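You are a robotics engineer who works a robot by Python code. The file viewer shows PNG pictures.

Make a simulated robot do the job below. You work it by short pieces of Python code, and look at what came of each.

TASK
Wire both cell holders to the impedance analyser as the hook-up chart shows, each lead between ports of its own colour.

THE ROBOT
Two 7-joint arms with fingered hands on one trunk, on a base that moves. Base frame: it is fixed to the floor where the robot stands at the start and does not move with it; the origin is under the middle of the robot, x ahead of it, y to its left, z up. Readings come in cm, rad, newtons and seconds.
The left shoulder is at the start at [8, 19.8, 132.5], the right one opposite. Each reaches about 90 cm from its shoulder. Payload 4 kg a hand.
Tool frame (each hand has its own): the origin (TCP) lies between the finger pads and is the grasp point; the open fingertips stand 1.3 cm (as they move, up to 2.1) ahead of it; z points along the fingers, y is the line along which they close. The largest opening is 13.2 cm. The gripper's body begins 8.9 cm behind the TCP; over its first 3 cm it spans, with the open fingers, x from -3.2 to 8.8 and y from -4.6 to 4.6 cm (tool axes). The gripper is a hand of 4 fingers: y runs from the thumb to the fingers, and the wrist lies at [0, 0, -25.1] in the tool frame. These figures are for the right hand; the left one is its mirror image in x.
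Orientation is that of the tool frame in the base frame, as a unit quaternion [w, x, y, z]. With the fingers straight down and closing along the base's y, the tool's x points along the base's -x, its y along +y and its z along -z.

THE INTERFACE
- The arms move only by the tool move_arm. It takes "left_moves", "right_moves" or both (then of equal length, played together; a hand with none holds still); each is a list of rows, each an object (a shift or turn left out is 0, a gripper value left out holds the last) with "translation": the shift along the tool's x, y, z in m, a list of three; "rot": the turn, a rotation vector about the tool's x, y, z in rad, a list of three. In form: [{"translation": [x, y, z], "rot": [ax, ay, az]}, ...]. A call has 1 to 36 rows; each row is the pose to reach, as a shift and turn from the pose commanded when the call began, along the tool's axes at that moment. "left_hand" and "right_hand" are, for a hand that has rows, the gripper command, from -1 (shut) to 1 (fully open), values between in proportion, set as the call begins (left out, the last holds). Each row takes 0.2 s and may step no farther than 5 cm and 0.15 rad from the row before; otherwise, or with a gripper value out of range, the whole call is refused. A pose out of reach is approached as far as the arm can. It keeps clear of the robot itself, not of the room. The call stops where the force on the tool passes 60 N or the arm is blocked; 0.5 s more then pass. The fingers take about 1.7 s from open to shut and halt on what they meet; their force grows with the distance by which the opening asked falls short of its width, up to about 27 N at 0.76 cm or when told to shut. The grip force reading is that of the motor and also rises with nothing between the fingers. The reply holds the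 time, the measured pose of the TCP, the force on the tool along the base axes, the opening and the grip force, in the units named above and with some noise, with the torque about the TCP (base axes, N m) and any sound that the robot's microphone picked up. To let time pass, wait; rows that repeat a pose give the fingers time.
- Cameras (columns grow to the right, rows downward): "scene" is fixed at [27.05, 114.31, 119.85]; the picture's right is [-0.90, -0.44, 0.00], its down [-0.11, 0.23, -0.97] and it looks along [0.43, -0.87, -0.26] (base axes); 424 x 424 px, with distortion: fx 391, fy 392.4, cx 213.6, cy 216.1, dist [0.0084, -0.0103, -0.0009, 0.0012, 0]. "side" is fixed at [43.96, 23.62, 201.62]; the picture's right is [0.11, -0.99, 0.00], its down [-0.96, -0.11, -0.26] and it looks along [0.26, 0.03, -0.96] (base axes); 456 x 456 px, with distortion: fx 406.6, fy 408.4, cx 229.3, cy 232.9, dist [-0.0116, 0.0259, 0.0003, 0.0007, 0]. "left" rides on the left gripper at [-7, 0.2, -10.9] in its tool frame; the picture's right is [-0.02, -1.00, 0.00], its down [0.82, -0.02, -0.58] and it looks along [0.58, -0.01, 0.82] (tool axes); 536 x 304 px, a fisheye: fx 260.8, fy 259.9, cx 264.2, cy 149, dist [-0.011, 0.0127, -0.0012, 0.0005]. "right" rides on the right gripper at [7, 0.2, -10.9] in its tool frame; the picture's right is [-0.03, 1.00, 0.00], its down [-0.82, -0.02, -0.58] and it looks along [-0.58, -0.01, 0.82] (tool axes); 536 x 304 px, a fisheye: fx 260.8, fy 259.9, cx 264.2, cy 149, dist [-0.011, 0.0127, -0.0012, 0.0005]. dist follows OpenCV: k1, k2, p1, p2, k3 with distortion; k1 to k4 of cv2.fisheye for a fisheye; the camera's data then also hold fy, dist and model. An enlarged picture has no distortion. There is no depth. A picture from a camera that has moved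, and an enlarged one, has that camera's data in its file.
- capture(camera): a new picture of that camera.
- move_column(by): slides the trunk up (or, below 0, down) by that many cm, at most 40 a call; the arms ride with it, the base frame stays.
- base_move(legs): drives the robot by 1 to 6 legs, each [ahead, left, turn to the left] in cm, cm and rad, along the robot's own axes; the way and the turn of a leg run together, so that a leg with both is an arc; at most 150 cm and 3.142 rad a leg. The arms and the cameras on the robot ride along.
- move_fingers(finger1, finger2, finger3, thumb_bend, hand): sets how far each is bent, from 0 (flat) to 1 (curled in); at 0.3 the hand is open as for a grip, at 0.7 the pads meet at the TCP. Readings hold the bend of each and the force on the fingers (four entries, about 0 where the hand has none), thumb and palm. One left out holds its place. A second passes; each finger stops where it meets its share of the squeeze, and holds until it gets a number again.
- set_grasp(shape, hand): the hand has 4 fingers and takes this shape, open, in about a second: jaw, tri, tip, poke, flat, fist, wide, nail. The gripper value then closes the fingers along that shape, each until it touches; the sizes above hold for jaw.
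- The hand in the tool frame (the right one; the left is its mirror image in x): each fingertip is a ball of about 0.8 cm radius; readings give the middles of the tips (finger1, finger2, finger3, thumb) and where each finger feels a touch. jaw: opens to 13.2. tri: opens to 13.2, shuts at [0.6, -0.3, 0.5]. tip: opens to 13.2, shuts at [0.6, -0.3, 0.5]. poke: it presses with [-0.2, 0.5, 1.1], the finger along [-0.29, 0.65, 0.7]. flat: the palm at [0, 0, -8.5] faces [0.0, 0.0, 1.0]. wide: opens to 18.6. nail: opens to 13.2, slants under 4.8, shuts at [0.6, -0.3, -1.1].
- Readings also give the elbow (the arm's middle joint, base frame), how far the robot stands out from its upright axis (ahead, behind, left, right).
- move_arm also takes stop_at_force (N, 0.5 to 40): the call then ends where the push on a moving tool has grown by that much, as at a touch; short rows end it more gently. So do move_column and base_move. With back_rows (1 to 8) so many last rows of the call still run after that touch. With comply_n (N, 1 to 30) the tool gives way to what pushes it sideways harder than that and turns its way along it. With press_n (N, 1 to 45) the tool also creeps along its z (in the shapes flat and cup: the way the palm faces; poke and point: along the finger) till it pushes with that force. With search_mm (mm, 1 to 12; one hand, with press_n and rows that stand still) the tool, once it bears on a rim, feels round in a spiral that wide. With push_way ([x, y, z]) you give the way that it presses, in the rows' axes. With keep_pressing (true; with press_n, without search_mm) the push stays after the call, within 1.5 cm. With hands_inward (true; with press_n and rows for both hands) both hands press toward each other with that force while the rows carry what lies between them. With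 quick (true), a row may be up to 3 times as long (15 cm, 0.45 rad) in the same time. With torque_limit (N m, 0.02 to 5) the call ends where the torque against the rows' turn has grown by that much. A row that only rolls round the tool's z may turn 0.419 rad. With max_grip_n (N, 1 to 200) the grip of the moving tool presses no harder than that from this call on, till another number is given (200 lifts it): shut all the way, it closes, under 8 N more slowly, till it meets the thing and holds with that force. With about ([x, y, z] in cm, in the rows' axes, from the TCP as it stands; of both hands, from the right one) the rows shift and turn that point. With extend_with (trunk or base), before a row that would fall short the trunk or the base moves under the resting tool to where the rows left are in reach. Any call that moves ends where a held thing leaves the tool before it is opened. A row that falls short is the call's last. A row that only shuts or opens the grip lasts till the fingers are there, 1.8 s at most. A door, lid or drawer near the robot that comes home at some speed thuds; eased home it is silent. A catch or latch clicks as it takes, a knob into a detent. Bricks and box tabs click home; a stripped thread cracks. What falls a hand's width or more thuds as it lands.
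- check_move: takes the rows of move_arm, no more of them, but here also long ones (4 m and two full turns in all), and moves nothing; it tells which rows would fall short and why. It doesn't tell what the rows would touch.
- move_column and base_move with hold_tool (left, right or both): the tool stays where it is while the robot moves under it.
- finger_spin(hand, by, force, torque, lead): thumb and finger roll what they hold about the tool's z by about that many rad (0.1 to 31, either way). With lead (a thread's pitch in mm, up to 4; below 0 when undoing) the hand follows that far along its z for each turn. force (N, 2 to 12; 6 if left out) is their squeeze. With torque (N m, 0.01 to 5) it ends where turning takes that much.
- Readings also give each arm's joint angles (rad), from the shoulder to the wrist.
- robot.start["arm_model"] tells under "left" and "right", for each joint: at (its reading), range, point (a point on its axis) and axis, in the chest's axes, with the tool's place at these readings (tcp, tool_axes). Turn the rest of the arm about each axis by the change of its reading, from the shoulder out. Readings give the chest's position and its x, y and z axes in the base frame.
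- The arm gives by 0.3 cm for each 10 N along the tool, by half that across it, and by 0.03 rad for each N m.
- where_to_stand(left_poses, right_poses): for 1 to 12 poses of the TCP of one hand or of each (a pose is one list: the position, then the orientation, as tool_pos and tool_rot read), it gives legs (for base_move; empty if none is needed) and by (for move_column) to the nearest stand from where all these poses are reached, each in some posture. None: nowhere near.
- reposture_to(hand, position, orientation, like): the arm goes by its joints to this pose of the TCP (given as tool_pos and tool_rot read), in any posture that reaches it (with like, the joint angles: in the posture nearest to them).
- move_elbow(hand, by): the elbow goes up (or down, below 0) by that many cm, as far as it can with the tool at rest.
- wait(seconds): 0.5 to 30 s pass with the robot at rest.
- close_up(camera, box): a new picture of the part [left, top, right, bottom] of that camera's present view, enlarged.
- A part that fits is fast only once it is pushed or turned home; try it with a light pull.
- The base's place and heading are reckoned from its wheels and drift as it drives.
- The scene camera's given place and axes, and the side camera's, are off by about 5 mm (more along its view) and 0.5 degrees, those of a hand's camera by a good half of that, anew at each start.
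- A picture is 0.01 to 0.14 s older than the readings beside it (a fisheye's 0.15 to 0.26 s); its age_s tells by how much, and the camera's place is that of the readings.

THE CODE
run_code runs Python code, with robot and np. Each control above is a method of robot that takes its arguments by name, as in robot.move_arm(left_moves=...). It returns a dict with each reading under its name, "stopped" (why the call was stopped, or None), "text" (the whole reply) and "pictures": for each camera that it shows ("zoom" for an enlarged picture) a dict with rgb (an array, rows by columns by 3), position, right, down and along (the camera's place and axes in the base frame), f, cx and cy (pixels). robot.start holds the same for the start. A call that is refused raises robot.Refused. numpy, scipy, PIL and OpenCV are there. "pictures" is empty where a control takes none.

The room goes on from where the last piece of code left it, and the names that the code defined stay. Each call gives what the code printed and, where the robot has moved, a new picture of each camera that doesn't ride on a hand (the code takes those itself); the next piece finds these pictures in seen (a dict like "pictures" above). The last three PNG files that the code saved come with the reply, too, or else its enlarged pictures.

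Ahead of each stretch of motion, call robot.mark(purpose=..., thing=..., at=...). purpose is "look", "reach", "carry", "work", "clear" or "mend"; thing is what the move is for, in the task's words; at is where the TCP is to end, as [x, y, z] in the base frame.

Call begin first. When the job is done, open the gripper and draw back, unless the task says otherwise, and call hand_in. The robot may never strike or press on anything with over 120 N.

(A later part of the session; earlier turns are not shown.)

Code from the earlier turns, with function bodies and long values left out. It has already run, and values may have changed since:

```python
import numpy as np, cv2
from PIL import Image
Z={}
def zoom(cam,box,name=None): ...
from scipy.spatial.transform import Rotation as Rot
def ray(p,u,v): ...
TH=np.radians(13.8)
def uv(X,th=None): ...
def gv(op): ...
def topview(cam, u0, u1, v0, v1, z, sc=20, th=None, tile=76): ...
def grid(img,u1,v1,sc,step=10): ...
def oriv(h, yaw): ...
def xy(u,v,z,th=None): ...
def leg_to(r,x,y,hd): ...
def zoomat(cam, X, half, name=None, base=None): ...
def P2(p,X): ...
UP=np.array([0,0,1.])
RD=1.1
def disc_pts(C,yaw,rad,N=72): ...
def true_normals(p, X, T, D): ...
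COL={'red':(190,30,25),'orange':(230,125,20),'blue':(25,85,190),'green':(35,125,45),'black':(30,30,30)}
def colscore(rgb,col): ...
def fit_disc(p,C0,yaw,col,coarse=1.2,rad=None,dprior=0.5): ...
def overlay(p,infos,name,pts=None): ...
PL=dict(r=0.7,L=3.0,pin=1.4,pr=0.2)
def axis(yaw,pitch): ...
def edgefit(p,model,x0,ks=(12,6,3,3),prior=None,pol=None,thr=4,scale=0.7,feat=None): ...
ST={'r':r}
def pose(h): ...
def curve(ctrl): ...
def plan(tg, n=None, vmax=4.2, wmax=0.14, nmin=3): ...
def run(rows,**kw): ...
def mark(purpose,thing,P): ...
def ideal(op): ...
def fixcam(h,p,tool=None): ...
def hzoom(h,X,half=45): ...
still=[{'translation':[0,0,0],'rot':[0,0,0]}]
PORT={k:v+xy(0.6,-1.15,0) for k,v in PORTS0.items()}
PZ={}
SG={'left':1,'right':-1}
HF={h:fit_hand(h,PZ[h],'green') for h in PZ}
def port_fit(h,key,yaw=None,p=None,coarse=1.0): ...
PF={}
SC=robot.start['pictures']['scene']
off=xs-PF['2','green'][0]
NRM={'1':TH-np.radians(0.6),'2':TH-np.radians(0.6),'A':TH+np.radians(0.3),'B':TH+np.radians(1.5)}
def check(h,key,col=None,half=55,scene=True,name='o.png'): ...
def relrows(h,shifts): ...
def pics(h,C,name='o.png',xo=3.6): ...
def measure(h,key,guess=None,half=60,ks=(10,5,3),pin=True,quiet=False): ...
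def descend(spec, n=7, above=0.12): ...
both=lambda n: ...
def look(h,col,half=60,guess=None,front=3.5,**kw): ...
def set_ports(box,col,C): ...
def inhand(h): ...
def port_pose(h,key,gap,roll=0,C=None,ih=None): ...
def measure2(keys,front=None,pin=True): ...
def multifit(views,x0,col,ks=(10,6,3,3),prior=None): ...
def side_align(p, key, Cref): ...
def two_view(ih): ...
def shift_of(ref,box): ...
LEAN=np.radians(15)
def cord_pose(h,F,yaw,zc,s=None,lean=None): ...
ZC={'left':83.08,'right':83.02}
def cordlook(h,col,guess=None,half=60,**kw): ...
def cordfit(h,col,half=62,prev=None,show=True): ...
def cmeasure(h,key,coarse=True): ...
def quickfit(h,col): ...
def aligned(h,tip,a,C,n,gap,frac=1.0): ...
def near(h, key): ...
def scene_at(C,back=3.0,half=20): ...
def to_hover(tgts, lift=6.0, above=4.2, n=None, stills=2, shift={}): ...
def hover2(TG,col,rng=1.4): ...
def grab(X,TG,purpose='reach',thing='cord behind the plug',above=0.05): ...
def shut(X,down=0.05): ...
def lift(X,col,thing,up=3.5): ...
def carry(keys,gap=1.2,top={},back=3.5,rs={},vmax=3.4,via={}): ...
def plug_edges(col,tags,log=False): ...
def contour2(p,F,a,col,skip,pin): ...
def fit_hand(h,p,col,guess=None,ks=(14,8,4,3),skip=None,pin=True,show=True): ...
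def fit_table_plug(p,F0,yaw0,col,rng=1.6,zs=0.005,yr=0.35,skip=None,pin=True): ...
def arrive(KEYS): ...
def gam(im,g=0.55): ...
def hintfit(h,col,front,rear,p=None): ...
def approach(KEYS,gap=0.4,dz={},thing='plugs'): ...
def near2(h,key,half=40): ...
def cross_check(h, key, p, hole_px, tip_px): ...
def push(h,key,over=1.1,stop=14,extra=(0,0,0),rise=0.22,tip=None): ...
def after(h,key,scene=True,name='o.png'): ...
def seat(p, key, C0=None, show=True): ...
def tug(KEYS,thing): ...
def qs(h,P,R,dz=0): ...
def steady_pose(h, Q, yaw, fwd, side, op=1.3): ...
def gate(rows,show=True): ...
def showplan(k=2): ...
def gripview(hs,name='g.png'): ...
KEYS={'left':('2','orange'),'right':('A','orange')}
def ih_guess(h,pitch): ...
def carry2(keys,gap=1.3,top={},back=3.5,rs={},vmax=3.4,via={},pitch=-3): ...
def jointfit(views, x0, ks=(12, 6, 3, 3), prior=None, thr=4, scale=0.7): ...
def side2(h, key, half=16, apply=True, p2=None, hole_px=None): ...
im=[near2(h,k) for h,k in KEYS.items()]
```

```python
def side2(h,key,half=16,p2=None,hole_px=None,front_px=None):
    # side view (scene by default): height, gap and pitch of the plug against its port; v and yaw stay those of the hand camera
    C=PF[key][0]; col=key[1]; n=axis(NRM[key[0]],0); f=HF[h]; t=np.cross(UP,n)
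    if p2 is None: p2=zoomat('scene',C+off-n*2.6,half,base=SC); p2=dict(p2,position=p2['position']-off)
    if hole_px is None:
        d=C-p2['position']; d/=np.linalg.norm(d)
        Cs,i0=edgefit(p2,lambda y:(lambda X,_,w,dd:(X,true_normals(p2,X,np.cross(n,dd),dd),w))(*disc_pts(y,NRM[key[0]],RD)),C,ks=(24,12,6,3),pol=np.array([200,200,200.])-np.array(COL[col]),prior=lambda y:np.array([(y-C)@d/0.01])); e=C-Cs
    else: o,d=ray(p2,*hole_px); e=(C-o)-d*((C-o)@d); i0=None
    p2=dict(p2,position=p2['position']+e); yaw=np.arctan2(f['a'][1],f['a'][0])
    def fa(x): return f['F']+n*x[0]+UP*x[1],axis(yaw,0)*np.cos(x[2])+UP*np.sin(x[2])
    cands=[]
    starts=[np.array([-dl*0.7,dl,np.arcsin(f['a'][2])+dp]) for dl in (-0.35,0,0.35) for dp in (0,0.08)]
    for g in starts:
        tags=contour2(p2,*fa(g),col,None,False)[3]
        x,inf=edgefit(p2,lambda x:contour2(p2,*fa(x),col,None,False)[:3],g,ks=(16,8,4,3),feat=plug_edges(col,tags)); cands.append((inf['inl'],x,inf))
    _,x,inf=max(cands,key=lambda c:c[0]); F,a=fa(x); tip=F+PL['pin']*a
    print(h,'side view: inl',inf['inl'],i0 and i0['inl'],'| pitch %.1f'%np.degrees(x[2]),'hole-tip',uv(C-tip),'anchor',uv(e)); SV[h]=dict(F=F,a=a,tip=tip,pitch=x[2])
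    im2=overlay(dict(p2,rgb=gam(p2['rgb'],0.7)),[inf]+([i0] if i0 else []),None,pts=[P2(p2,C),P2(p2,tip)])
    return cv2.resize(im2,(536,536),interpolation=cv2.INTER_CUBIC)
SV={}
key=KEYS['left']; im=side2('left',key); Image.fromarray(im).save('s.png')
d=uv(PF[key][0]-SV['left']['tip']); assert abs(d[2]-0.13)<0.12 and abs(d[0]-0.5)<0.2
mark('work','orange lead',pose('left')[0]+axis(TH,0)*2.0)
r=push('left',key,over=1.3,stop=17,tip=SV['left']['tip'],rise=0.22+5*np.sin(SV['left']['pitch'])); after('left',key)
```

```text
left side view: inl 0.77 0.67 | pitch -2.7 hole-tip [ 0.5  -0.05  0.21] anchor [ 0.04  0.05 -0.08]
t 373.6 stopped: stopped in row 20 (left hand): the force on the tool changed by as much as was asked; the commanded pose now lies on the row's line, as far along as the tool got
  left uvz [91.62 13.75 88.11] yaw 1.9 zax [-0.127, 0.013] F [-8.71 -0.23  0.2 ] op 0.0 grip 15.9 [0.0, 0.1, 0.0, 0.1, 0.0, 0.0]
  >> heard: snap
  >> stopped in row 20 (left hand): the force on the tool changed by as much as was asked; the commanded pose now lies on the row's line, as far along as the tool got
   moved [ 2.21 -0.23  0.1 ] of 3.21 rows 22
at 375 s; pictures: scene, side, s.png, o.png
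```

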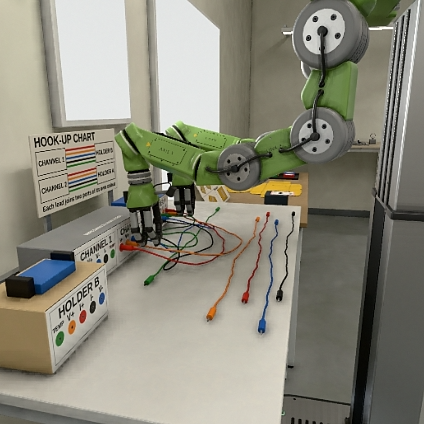

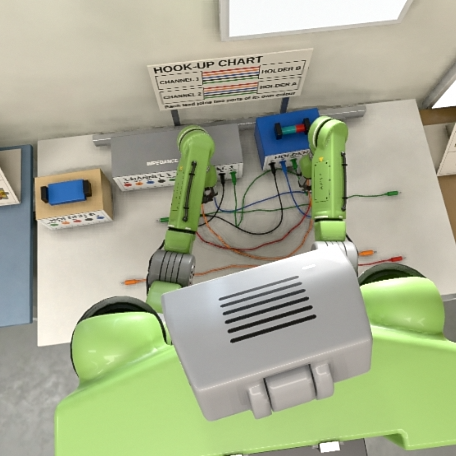

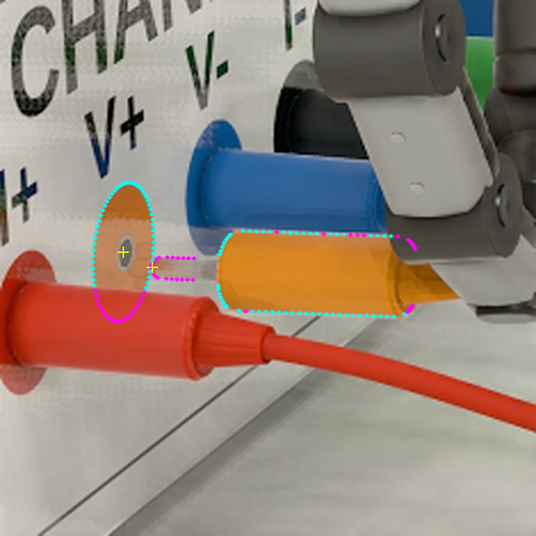

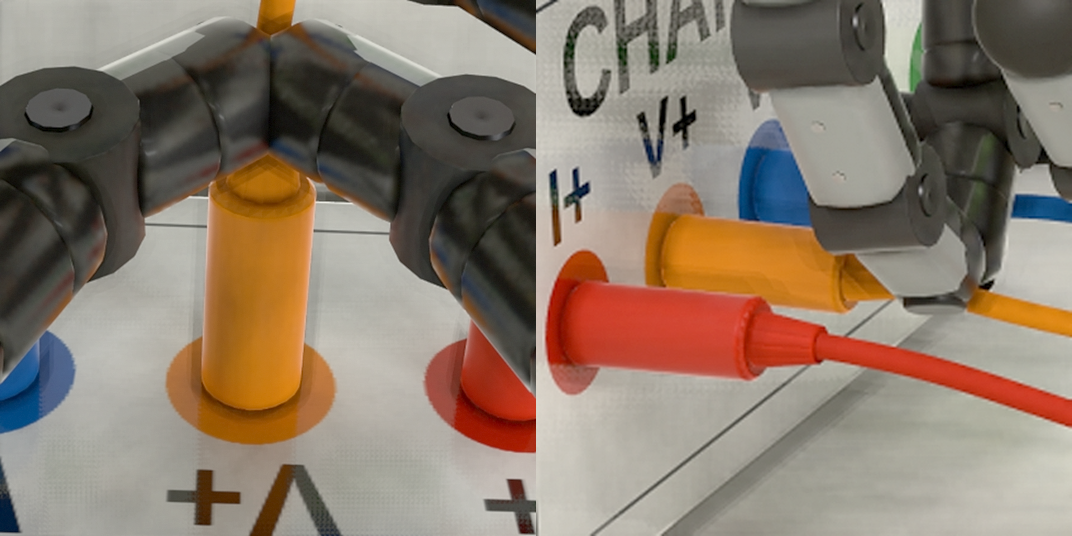

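```python
r=tug({'left':KEYS['left']},'orange lead')
def to_steady(h,Q,yaw,fwd=18,side=20,ztop=99.5,mid=None):
    P,R=steady_pose(h,Q,yaw,np.radians(fwd),np.radians(side)); a=uv(pose(h)[0]); b=uv(P)
    tg={h:dict(P=P+UP*1.0,R=R,via=[xy(a[0]-0.5,a[1],ztop-2.5),mid if mid is not None else xy(a[0]*0.7+b[0]*0.3,(a[1]+b[1])/2,ztop),P+UP*5],rs=(0.25,0.9))}
    rows=plan(tg); rows={k:still*2+v for k,v in rows.items()}; ok=gate(rows); print(uv(P),uv(R[:,2])); return rows,tg,ok
for v_,sd in ((-10.3,22),(-9.3,24)):
    rows,tg,ok=to_steady('left',xy(100.9,v_,93.0),NRM['A'],18,sd)
Image.fromarray(gam(scene_at(PF[KEYS['left']][0],2.5,16),0.7)).save('s.png')
```

```text
t 376.7 stopped: None
  left uvz [91.21 13.68 88.24] yaw 1.9 zax [-0.114, 0.006] F [4.05 0.14 0.  ] op 0.0 grip 16.3 [0.0, 0.0, 0.0, 0.0, 0.0, 0.0]
   pull left [ 3.7  -0.    0.16] moved [-0.42 -0.07  0.13]
14 ['every row is in reach']
[ 99.11 -11.77  94.32] [ 0.33 -0.34 -0.88]
14 ['every row is in reach']
[ 99.11 -10.76  94.37] [ 0.33 -0.37 -0.87]
at 378 s; pictures: scene, side, s.png
```

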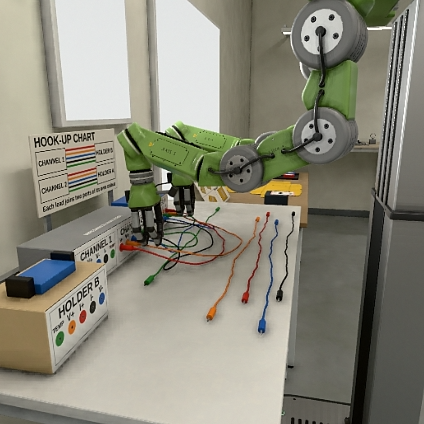

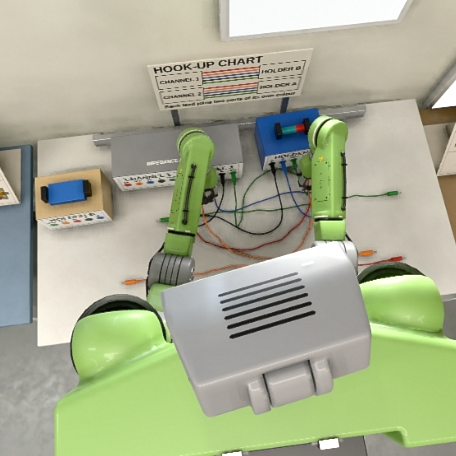

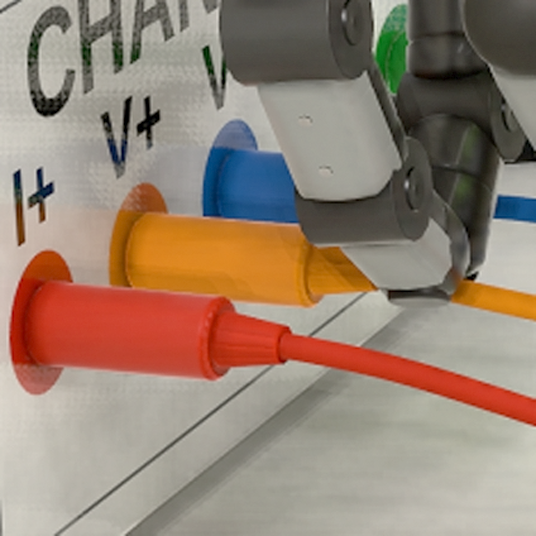

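```python
rows,tg,ok=to_steady('left',xy(100.8,-7.8,93.0),NRM['A'],18,27); assert ok
mark('reach','Holder A',tg['left']['P']); r=run(rows,left_hand=gv(1.3))
def press(h,thing,f=15):
    P,R=pose(h); mark('work',thing,P-UP*1.2)
    r=run(relrows(h,[-UP*0.4,-UP*0.8,-UP*0.8,-UP*0.8]),press_n=f,keep_pressing=True,push_way=[float(a) for a in R.T@(-UP)]); print(r.get(h+'_touch')); return r
print(np.array([uv(t) for t in r['left_fingertips']]))
pl=hzoom('left',xy(100.5,-9,93),110); Image.fromarray(gam(pl['rgb'],0.7)).save('o.png')
Image.fromarray(grid(topview('side',88,116,-30,4,93.0,sc=20),116,4,20)).save('tv.png')
```

```text
13 ['every row is in reach']
[99.01 -9.23 94.44] [ 0.33 -0.41 -0.85]
t 385.5 stopped: None
  left uvz [98.78 -9.21 95.27] yaw 11.2 zax [0.331, -0.412] F [0.24 0.15 0.3 ] op 1.33 grip 0.1 [0.1, 0.0, 0.0, 0.1, 0.0, 0.0]
[[-1.42  1.78  0.56]
 [ 2.06  1.06  0.52]
 [ 1.33 -1.92  0.51]
 [-2.26 -0.89  0.52]]
at 389 s; pictures: scene, side, o.png, tv.png
```

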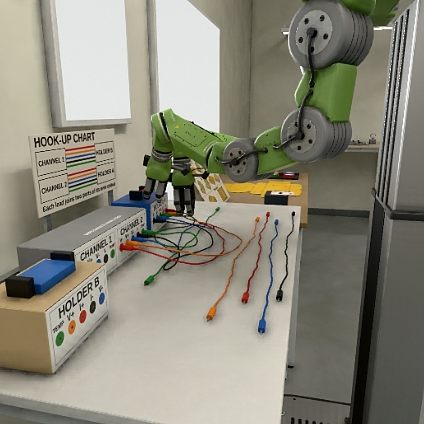

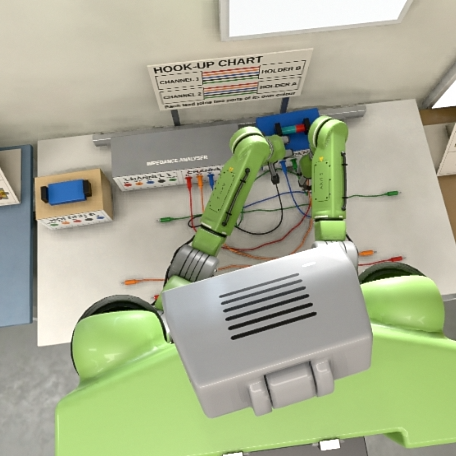

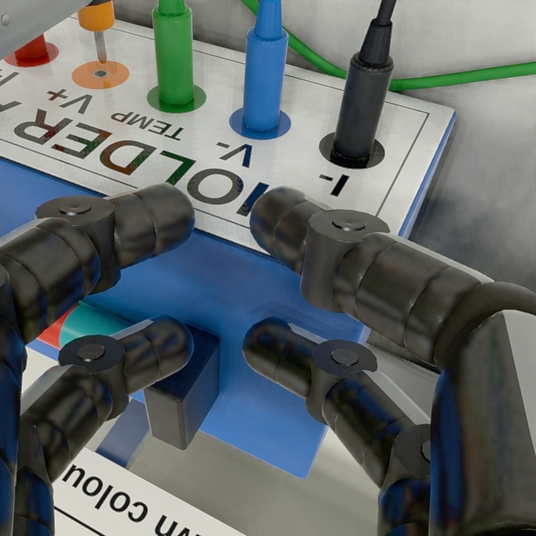

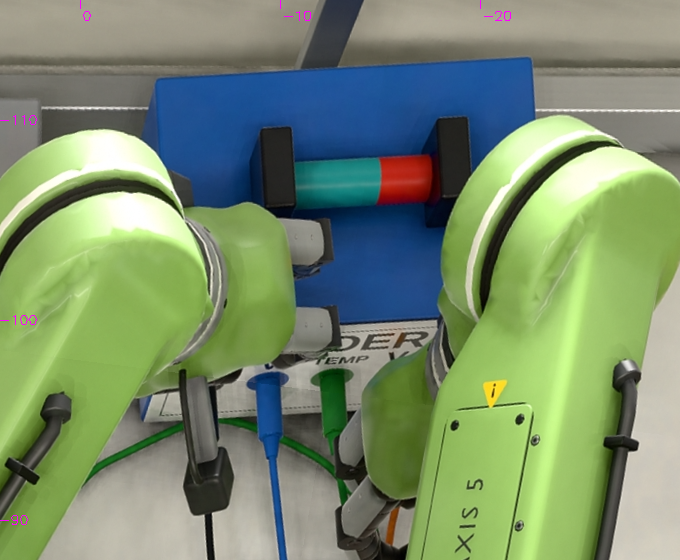

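```python
r=press('left','Holder A'); key=KEYS['right']
im1=near2('right',key); im2=side2('right',key)
pl=hzoom('left',PF[key][0]-axis(TH,0)*1.6,24); Z['pl']=pl
Image.fromarray(np.hstack([im1,im2,gam(pl['rgb'],0.7)])).save('o.png')
```

```text
t 391.2 stopped: None
  left uvz [98.76 -9.02 93.65] yaw 11.3 zax [0.341, -0.414] F [-0.5   4.24 11.7 ] op 1.27 grip 0.1 [0.0, 0.0, 13.3, 0.0, 0.0, 0.0]
[None, None, [1.38, -1.29, 0.65], None]
right front [6.25, -0.23, 0.54] yaw 0.3 pitch 2.4 inl 0.85 0.96 | world yaw 0.1 pitch -1.3 port [ 99.89 -18.68  86.78] hole-tip [ 0.65 -0.14 -0.  ]
right side view: inl 0.46 0.57 | pitch 0.2 hole-tip [ 0.52 -0.15  0.12] anchor [0.34 0.11 0.07]
at 395 s; pictures: scene, side, o.png
```

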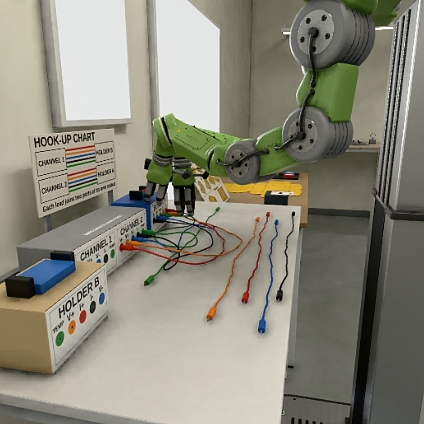

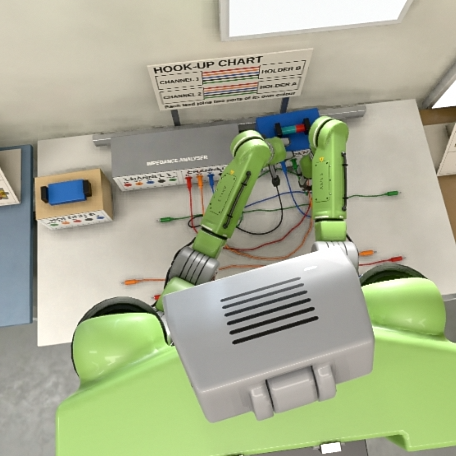

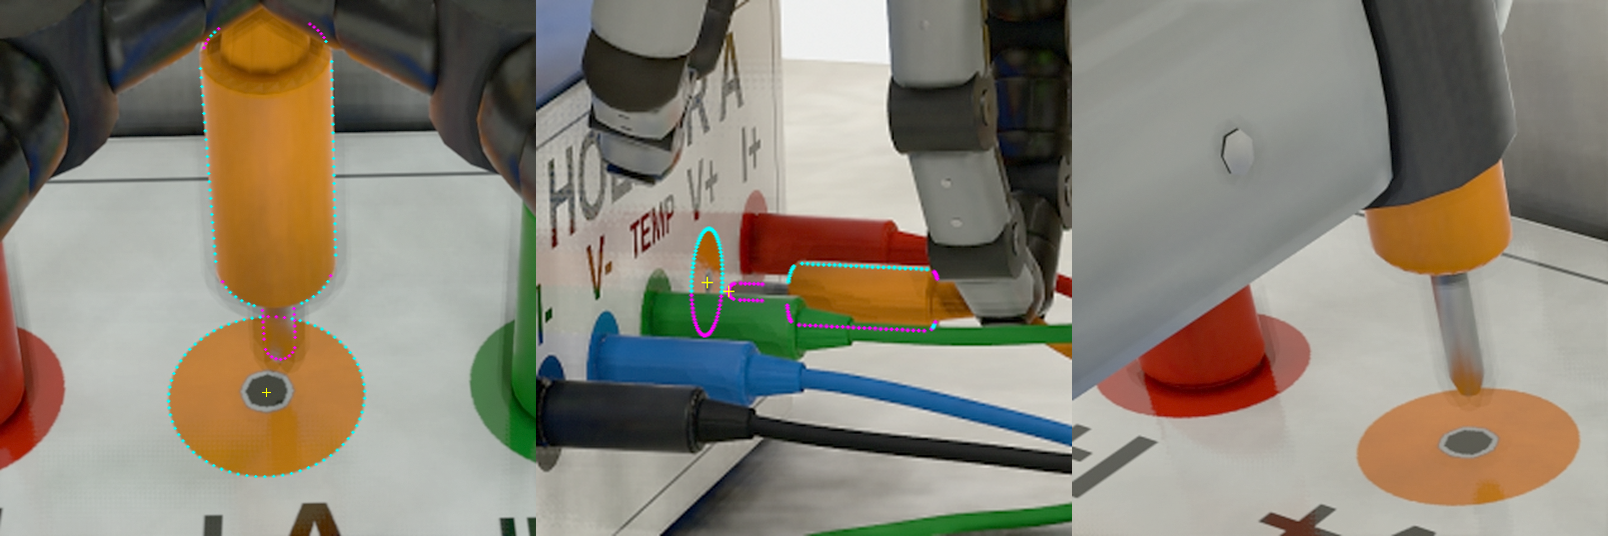

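```python
mark('work','orange lead',pose('right')[0]+axis(TH,0)*2.0); C0=PF[key][0].copy()
r=push('right',key,over=1.2,stop=16,tip=SV['right']['tip'],rise=0.22)
pl=hzoom('left',PF[key][0]-axis(TH,0)*1.0,24); p=hzoom('right',PF[key][0]-axis(TH,0)*1.8,50)
Image.fromarray(np.hstack([gam(p['rgb'],0.7),gam(scene_at(PF[key][0],2.6,16),0.7),gam(pl['rgb'],0.7)])).save('o.png')
```

```text
t 399.6 stopped: stopped in row 18 (right hand): the force on the tool changed by as much as was asked; the commanded pose now lies on the row's line, as far along as the tool got
  right uvz [ 93.48 -18.76  88.01] yaw 2.7 zax [-0.081, -0.002] F [-5.33 -0.75  1.2 ] op 0.0 grip 3.9 [0.1, 0.0, 6.1, 0.0, 0.0, 0.0]
  >> heard: snap
  >> stopped in row 18 (right hand): the force on the tool changed by as much as was asked; the commanded pose now lies on the row's line, as far along as the tool got
   moved [ 1.86 -0.07  0.25] of 3.12 rows 21
at 401 s; pictures: scene, side, o.png
```

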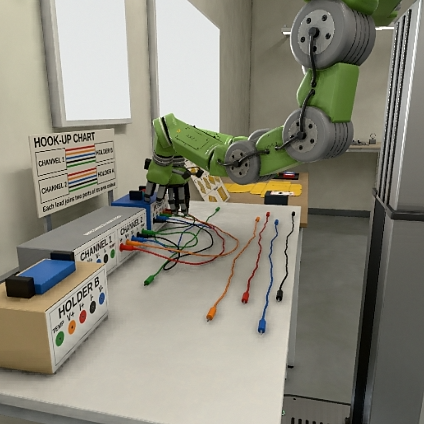

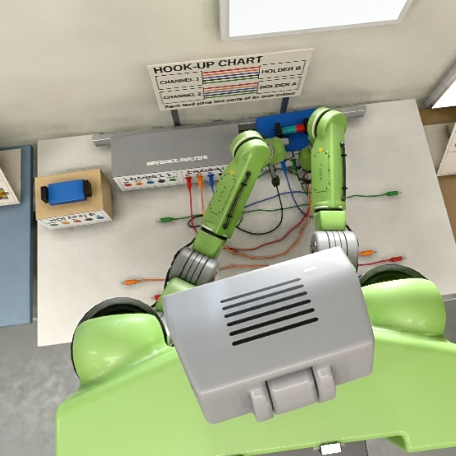

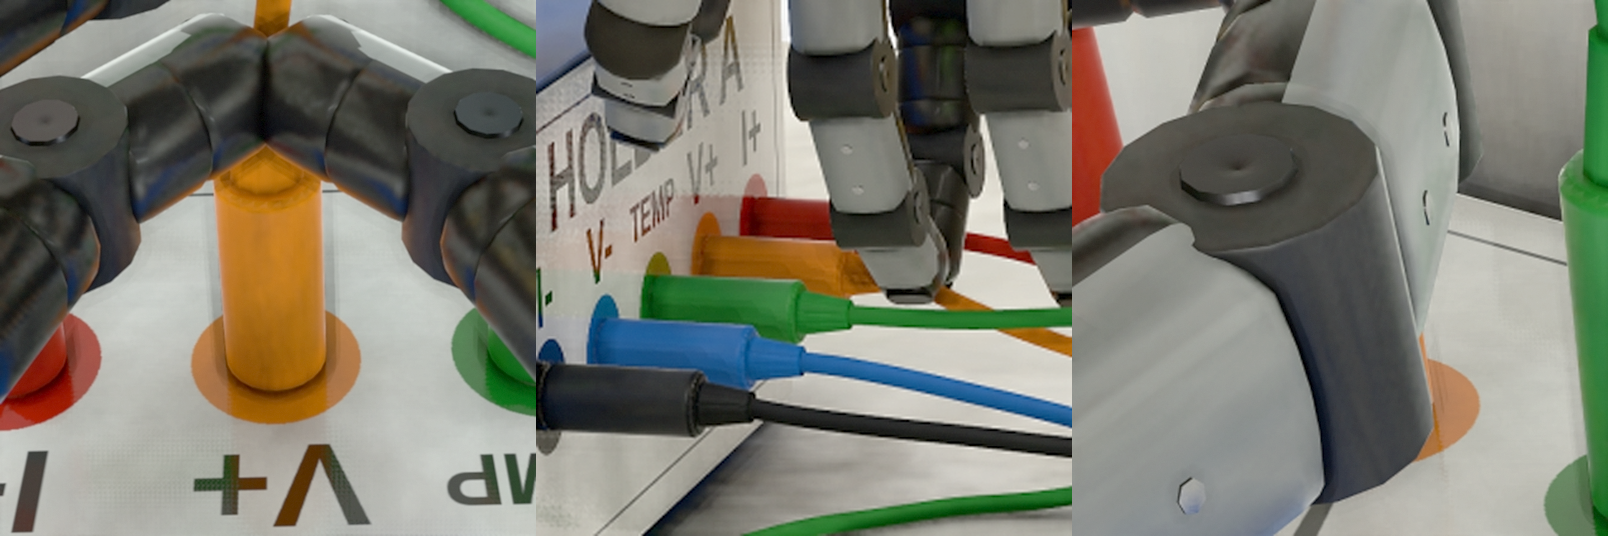

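```python
r=tug({'right':KEYS['right']},'orange lead')
p=hzoom('right',PF[key][0]-axis(TH,0)*1.8,50); Image.fromarray(gam(p['rgb'],0.7)).save('o.png')
Image.fromarray(grid(topview('side',50,110,-58,66,82.5,sc=11),110,66,11)).save('tv.png')
pz=zoom('scene',[100,180,320,400]); Image.fromarray(cv2.resize(pz['rgb'],(900,900),interpolation=cv2.INTER_CUBIC)).save('s.png')
print(r['robot x, y, heading'],r['stands out'],r['trunk travel left (down, up)'])
```

```text
t 404.2 stopped: None
  right uvz [ 93.13 -18.92  88.11] yaw 2.6 zax [-0.069, -0.009] F [-0.07  0.53 -0.1 ] op 0.0 grip 15.7 [0.1, 0.1, 0.0, 0.0, 0.0, 0.0]
   pull right [0.17 0.52 0.37] moved [-0.36 -0.16  0.1 ]
[39.08, 16.94, 0.233] [60.2, 27.5, 29.0, 31.3] [-73.7, 10.3]
at 422 s; pictures: scene, side, o.png, tv.png, s.png
```

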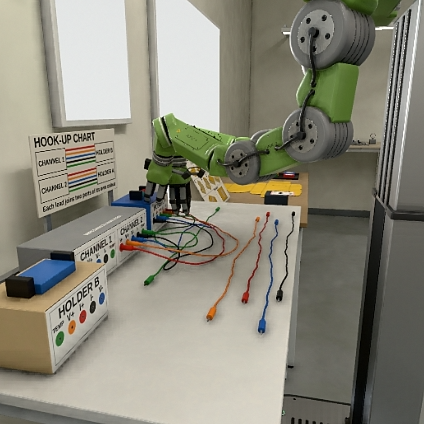

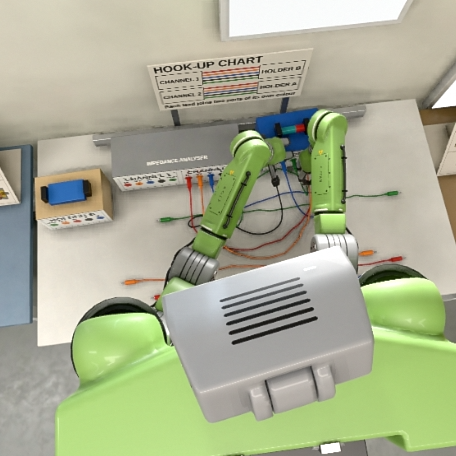

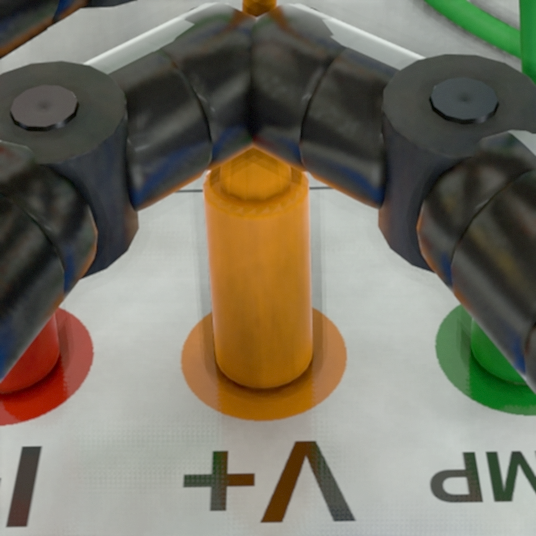

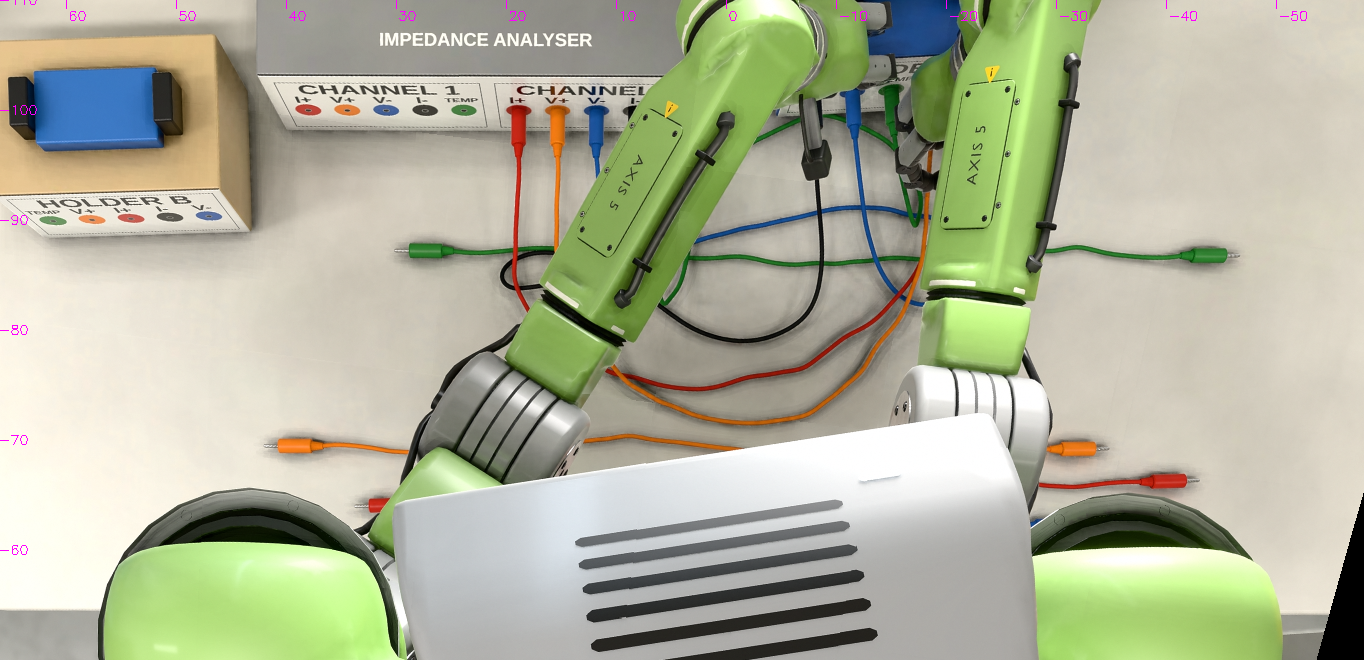

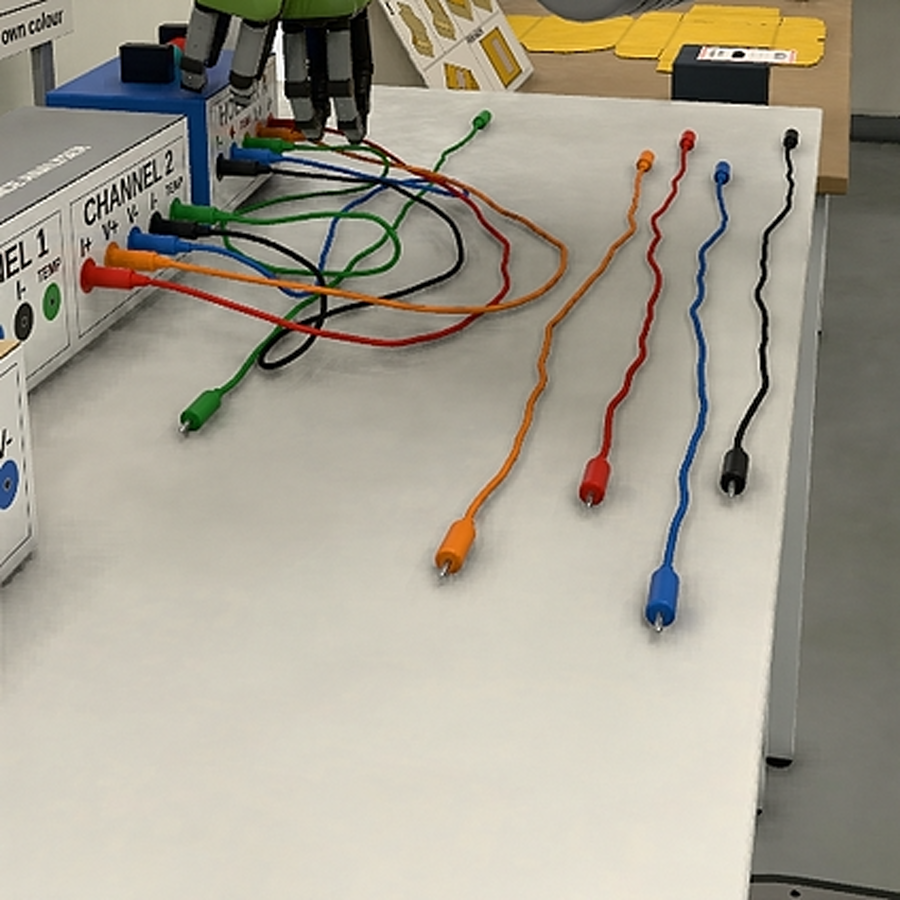

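```python
print({k:uv(v).tolist() for k,v in PORT.items() if k[0] in 'B1'},{k:round(np.degrees(v-TH),1) for k,v in NRM.items()})
LEAD={'green':((86.7,27.7),(86.5,-46.7)),'orange':((69.3,39.5),(69.1,-34.8)),'red':((63.8,31.3),(66.1,-43.0)),'blue':((59.1,41.9),(62.1,-32.4)),'black':((56.9,28.5),(56.6,-45.8))}
def virt(stand,dz=0):
    x0,y0,h0=ST['r']['robot x, y, heading']; B=xy(stand[0],stand[1],0); Q=Rot.from_euler('z',h0-(TH+np.radians(stand[2]))).as_matrix()
    return lambda P,R:(Q@(P-B)+np.array([x0,y0,-dz]),Q@R)
def lean_pose(h,Pt,yaw,fwd):
    return Pt,Rot.from_rotvec(-np.cross(UP,axis(yaw,0))*np.radians(fwd)).as_matrix()@oriv(h,yaw)
def keyposes(col):
    out={}
    for h,(u,v),yaw,box in (('left',LEAD[col][0],TH+np.pi/2,'B'),('right',LEAD[col][1],TH-np.pi/2,'1')):
        F=xy(u,v,82.68); C=PORT[box,col]; n=axis(NRM[box],0)
        hv=cord_pose(h,F,yaw,ZC[h]+4.2); g=cord_pose(h,F,yaw,ZC[h])
        mid=lean_pose(h,(hv[0]*0.35+(C-n*11)*0.65)*[1,1,0]+UP*93,(yaw*0.3+NRM[box]*0.7),-4)
        out[h]=[hv,g,hv,mid,lean_pose(h,C-n*9+UP*1,NRM[box],0),lean_pose(h,C-n*6.3+UP*1,NRM[box]+0.1*SG[h],-9),lean_pose(h,C-n*6.3+UP*0.3,NRM[box],16),lean_pose(h,C-n*6.6+UP*7,NRM[box],0),mid]
    return out
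def vcheck(seq,stand,dz=0):
    f=virt(stand,dz); rows={}
    for h,ps in seq.items():
        P0,R0=pose(h); rows[h+'_moves']=[]
        for P,R in ps:
            P,R=f(P,R); rows[h+'_moves'].append({'translation':[float(a) for a in R0.T@(P-P0)/100],'rot':[float(a) for a in Rot.from_matrix(R0.T@R).as_rotvec()]})
    return [l for l in robot.check_move(**rows)['text'].split('\n') if 'fingertips' not in l]
for col in LEAD: print(col,vcheck(keyposes(col),(36.7,16.7,18.4)))
```

```text
{('B', 'green'): [88.40983378059408, 57.898905929106235, 87.0], ('B', 'orange'): [88.50994106604224, 54.50197204964961, 87.0], ('B', 'red'): [88.61004835149038, 51.105038170193, 87.0], ('B', 'black'): [88.71015563693851, 47.70810429073637, 87.0], ('B', 'blue'): [88.81026292238667, 44.31117041127975, 87.0], ('1', 'red'): [98.09390864137403, 35.65689850866843, 87.0], ('1', 'orange'): [98.07701098296103, 32.25523777909233, 87.0], ('1', 'blue'): [98.06011332454803, 28.853577049516243, 87.0], ('1', 'black'): [98.04321566613503, 25.451916319940146, 87.0], ('1', 'green'): [98.02631800772203, 22.050255590364056, 87.0]} {'1': np.float64(-0.6), '2': np.float64(-0.6), 'A': np.float64(3.1), 'B': np.float64(1.5)}
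green ['every row is in reach']
orange ["right hand would fall short: row 4, 5, 6, 7, 8, 9 (row 4: the arm would meet the robot's body; short by 24.3 cm and 0.646 rad; another posture of the arm reaches the last pose; with extend_with the robot looks for a place from which the rows are in reach)"]
red ["right hand would fall short: row 4, 5, 6, 7, 8, 9 (row 4: the arm would meet the robot's body; short by 24.2 cm and 0.541 rad; another posture of the arm reaches the last pose; with extend_with the robot looks for a place from which the rows are in reach)"]
blue ["right hand would fall short: row 4, 5, 6, 7, 8, 9 (row 4: the arm would meet the robot's body; short by 22.4 cm and 0.628 rad; another posture of the arm reaches the last pose; with extend_with the robot looks for a place from which the rows are in reach)"]
black ["right hand would fall short: row 4, 5, 6, 7, 8, 9 (row 4: the arm would meet the robot's body; short by 17.4 cm and 0.401 rad; the last pose is in reach with the trunk moved by 5.0 cm; with extend_with the robot looks for a place from which the rows are in reach)"]
at 425 s; pictures: scene, side
```

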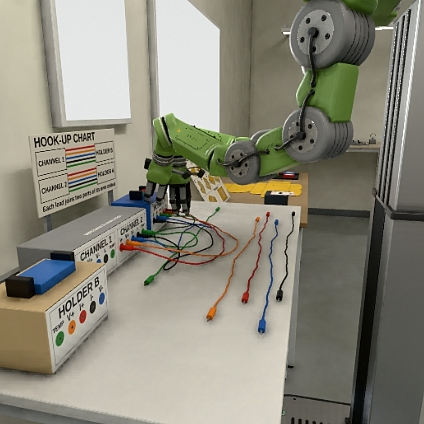

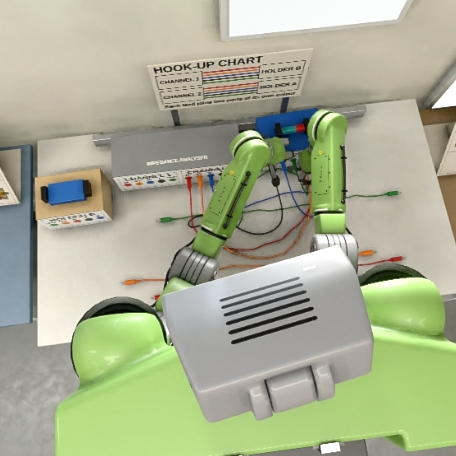

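```python
def path(p0,p1,via,rs=(0.05,0.78),n=6):
    c,L=curve([p0[0],*via,p1[0]]); rv=Rot.from_matrix(p0[1].T@p1[1]).as_rotvec()
    return [(c(f),p0[1]@Rot.from_rotvec(rv*np.clip((f-rs[0])/(rs[1]-rs[0]),0,1)).as_matrix()) for f in np.arange(1,n+1)/n]
def viaB(h,a,b,arch=84,zt=93):
    if h=='right': return [xy(a[0]+1,a[1]+1.5,zt-1),xy(max(a[0]+3,arch-4),a[1]+14,zt),xy(arch+1,0,zt),xy(b[0]-3,b[1]-1.5,zt),xy(b[0]-0.8,b[1],b[2]+2.5)]
    return [xy(a[0]+1,a[1]+0.5,zt-2),xy(min(b[0]-5,a[0]*0.3+b[0]*0.7),b[1]-1.5,zt-1),xy(b[0]-0.8,b[1],b[2]+2.0)]
def keyposes(col,arch=84,part=0):
    out={}
    for h,(u,v),yaw,box in (('left',LEAD[col][0],TH+np.pi/2,'B'),('right',LEAD[col][1],TH-np.pi/2,'1')):
        F=xy(u,v,82.68); C=PORT[box,col]; n=axis(NRM[box],0)
        hv=cord_pose(h,F,yaw,ZC[h]+4.2); g=cord_pose(h,F,yaw,ZC[h]); e=lean_pose(h,C-n*9+UP*1,NRM[box],0)
        out[h]=[hv,g,hv]+path(hv,e,viaB(h,uv(hv[0]),uv(e[0]),arch),n=7)+[lean_pose(h,C-n*6.3+UP*1,NRM[box]+0.1*SG[h],-9),lean_pose(h,C-n*6.3+UP*0.3,NRM[box],16),lean_pose(h,C-n*6.6+UP*7,NRM[box],0)]
    return out
import re
def short(l): return ' | '.join(re.sub(r'; (another|with extend|the last).*','',x).replace(' would fall short','').replace("the arm would meet the robot's body",'body') for x in l)
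for stand,dz in (((36.7,16.7,18.4),0),((36.7,16.7,18.4),6),((33,18,15),0),((33,18,15),6),((34,16,10),4)):
    print(stand,dz)
    for col in LEAD: print('   ',col,short(vcheck(keyposes(col),stand,dz)))
```

```text
(36.7, 16.7, 18.4) 0
    green every row is in reach
    orange every row is in reach
    red every row is in reach
    blue every row is in reach
    black every row is in reach
(36.7, 16.7, 18.4) 6
    green right hand: row 1, 2, 3 (row 1: the arm is stretched; short by 0.9 cm and 0.035 rad; no clear posture reaches the last pose from here; it does with the base 7.1 cm ahead and 7.1 to the left; it does with the tool turned by [0.017, 0.262, 0.0] rad about the base axes
    orange every row is in reach
    red every row is in reach
    blue every row is in reach
    black every row is in reach
(33, 18, 15) 0
    green right hand: row 1, 2, 3 (row 1: the arm is stretched; short by 2.6 cm and 0.087 rad
    orange every row is in reach
    red every row is in reach
    blue every row is in reach
    black every row is in reach
(33, 18, 15) 6
    green right hand: row 1, 2, 3, 4 (row 1: the arm is stretched; short by 5.8 cm and 0.227 rad
    orange every row is in reach
    red right hand: row 11 (row 11: the arm is stretched; short by 0.6 cm and 0.035 rad
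    blue every row is in reach
    black every row is in reach
(34, 16, 10) 4
    green right hand: row 1, 2, 3 (row 1: the arm is stretched; short by 1.9 cm and 0.087 rad
    orange every row is in reach
    red right hand: row 11 (row 11: the arm is stretched; short by 1.3 cm and 0.087 rad
    blue every row is in reach
    black every row is in reach
at 436 s; pictures: scene, side
```

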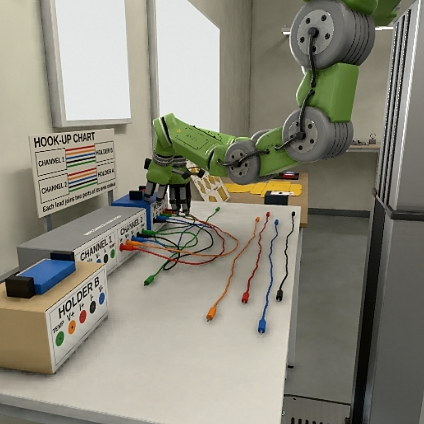

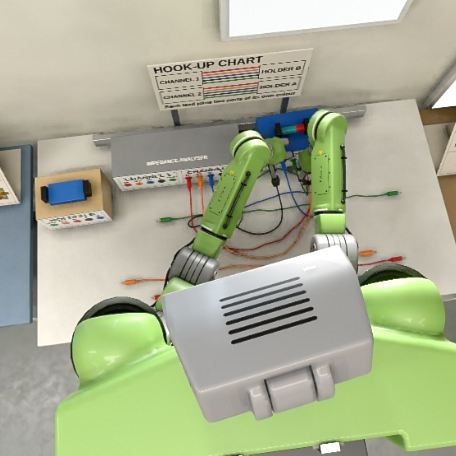

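```python
SB=(36.7,16.7,18.4)
def green_seq(u1=64,z1=91.5,zt=96):
    out={}
    for h,(u,v),yaw,box in (('left',LEAD['green'][0],TH+np.pi/2,'B'),('right',LEAD['green'][1],TH-np.pi/2,'1')):
        F=xy(u,v,82.68); C=PORT[box,'green']; n=axis(NRM[box],0)
        hv=cord_pose(h,F,yaw,ZC[h]+3.3); a=uv(hv[0]); m=(xy(76,a[1],88.5),hv[1]); o=(xy(u1,a[1],z1),hv[1]); e=lean_pose(h,C-n*9+UP*1,NRM[box],0)
        out[h]=[hv,m,o]+path(o,e,viaB(h,uv(o[0]),uv(e[0]),84,zt),n=8)
    return out
for dz in (0,4,8):
    for u1,z1,zt in ((64,91.5,96),(64,89.5,94),(62,91.5,98)): print(dz,u1,z1,zt,short(vcheck(green_seq(u1,z1,zt),SB,dz)))
tv=topview('side',84,108,36,66,93.0,sc=26); Image.fromarray(grid(tv,108,66,26)).save('tv.png')
for col,Q in (('green',(90.2,49)),('orange',(90.2,45)),('red',(93,43.6)),('black',(95,43.6)),('blue',(97,43.6))):
    s=keyposes(col); L_=s['left'][-4]; st=steady_pose('right',xy(Q[0],Q[1],93),NRM['B']+0.0,np.radians(15),np.radians(27))
    seq={'left':s['left'][:11]+[s['left'][10]]*3,'right':s['right'][:11]+[s['right'][-1],(st[0]+UP*4,st[1]),st]}
    print(col,uv(st[0]),short(vcheck(seq,SB,0)))
```

```text
0 64 91.5 96 every row is in reach
0 64 89.5 94 every row is in reach
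0 62 91.5 98 right hand: row 7 (row 7: joint 3, 6 at its end (1 is at the shoulder); short by 6.9 cm and 0.175 rad; no clear posture reaches the last pose from here; it does with the base 10.0 cm ahead and 0.0 to the left; it does with the tool turned by [0.262, -0.017, 0.0] rad about the base axes
4 64 91.5 96 every row is in reach
4 64 89.5 94 every row is in reach
4 62 91.5 98 every row is in reach
8 64 91.5 96 right hand: row 1 (row 1: the arm is stretched; short by 2.8 cm and 0.105 rad; no clear posture reaches the last pose from here; it does with the base 7.1 cm ahead and 7.1 to the left; it does with the tool turned by [-0.524, 0.052, 0.0] rad about the base axes
8 64 89.5 94 right hand: row 1 (row 1: the arm is stretched; short by 2.8 cm and 0.105 rad; no clear posture reaches the last pose from here; it does with the base 7.1 cm ahead and 7.1 to the left; it does with the tool turned by [-0.524, 0.052, 0.0] rad about the base axes
8 62 91.5 98 right hand: row 1 (row 1: the arm is stretched; short by 2.8 cm and 0.105 rad; no clear posture reaches the last pose from here; it does with the base 7.1 cm ahead and 7.1 to the left; it does with the tool turned by [-0.524, 0.052, 0.0] rad about the base axes
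green [88.3  50.23 94.52] every row is in reach
orange [88.3  46.23 94.52] every row is in reach
red [91.1  44.83 94.52] every row is in reach
black [93.1  44.83 94.52] every row is in reach
blue [95.1  44.83 94.52] right hand: row 13 (row 13: the arm would meet the other arm; short by 2.0 cm and 0.07 rad
at 448 s; pictures: scene, side, tv.png
```

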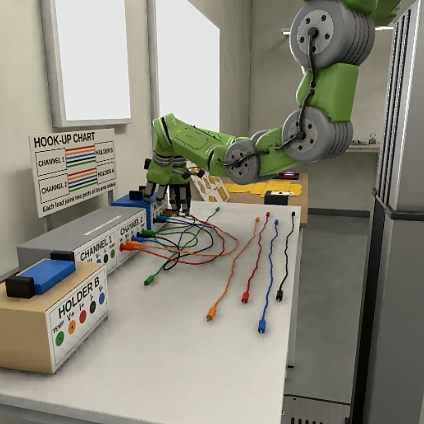

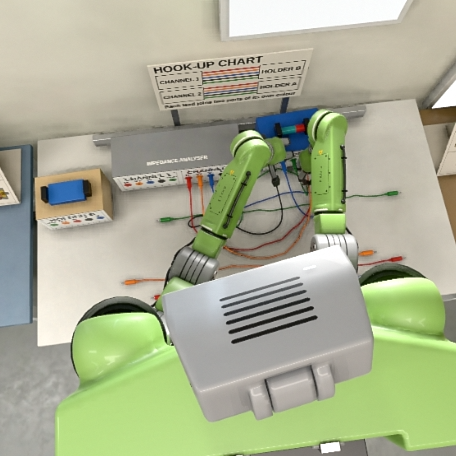

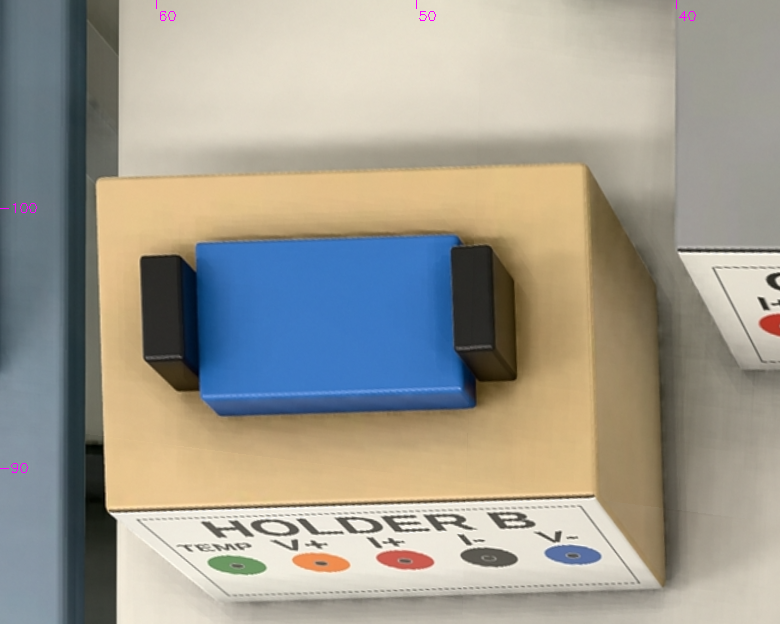

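```python
TG={'left':(xy(*LEAD['green'][0],82.68),TH+np.pi/2,LEAN),'right':(xy(*LEAD['green'][1],82.68),TH-np.pi/2,LEAN)}
tg={}
h='left'; F,yaw,lean=TG[h]; P,R=cord_pose(h,F,yaw,ZC[h]+4.4,lean=lean); a=uv(pose(h)[0]); b=uv(P)
tg[h]=dict(P=P,R=R,via=[xy(a[0]-0.7,a[1]+0.3,a[2]+3.5),xy(91,3,96),xy(b[0],b[1]-2,b[2]+4)],rs=(0.1,0.92))
h='right'; F,yaw,lean=TG[h]; P,R=cord_pose(h,F,yaw,ZC[h]+4.4,lean=lean); a=uv(pose(h)[0]); b=uv(P)
tg[h]=dict(P=P,R=R,via=[xy(a[0]-0.3,a[1],a[2]+6),xy(89,-29,93.5),xy(b[0],b[1]+1.5,b[2]+3)],rs=(0.2,0.95))
rows=plan(tg); rows={k:still*2+v for k,v in rows.items()}
def unpress(rows,h,d=0.7):
    up=pose(h)[1].T@UP/100
    rows[h+'_moves']=[dict(translation=[float(a) for a in np.array(w['translation'])+up*d*(0.6 if i==0 else 1)],rot=w['rot']) for i,w in enumerate(rows[h+'_moves'])]
unpress(rows,'left'); showplan(); assert gate(rows)
mark('reach','second green lead',tg['left']['P']); r=run(rows,left_hand=gv(1.3),right_hand=gv(1.3))
B=xy(SB[0],SB[1],0); leg=leg_to(r,B[0],B[1],TH+np.radians(SB[2])); print(leg)
Image.fromarray(grid(topview('side',66,104,-30,40,82.5,sc=18),104,40,18)).save('tv.png')
```

```text
left [[98.8, -9.5, 94.6], [98.3, -9.1, 95.7], [96.7, -6.7, 97.0], [94.4, -2.9, 96.9], [92.3, 1.2, 96.2], [90.6, 5.5, 95.4], [89.2, 9.8, 94.5], [88.1, 14.2, 93.5], [87.2, 18.2, 91.7], [86.8, 20.7, 89.8], [86.7, 21.5, 88.7]]
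right [[93.1, -18.9, 88.3], [93.0, -19.0, 89.3], [92.7, -19.6, 91.6], [91.7, -21.9, 93.6], [90.5, -25.2, 93.7], [89.3, -28.5, 93.4], [88.3, -31.8, 92.9], [87.5, -35.1, 92.2], [86.8, -38.1, 90.9], [86.5, -39.9, 89.4], [86.5, -40.5, 88.5]]
24 ['every row is in reach']
t 456.4 stopped: None
  left uvz [86.47 22.05 88.42] yaw 90.5 zax [-0.009, -0.248] F [ 0.82  0.   -0.3 ] op 1.29 grip 0.2 [0.0, 0.1, 0.1, 0.0, 0.1, 0.0]
  right uvz [ 86.55 -40.64  88.26] yaw -89.6 zax [-0.0, 0.26] F [0. 0. 0.] op 1.29 grip 0.1 [0.1, 0.0, 0.0, 0.0, 0.0, 0.0]
[-3.751698416985984, 10.325872423158273, 0.32899601914217413]
at 456 s; pictures: scene, side, tv.png
```

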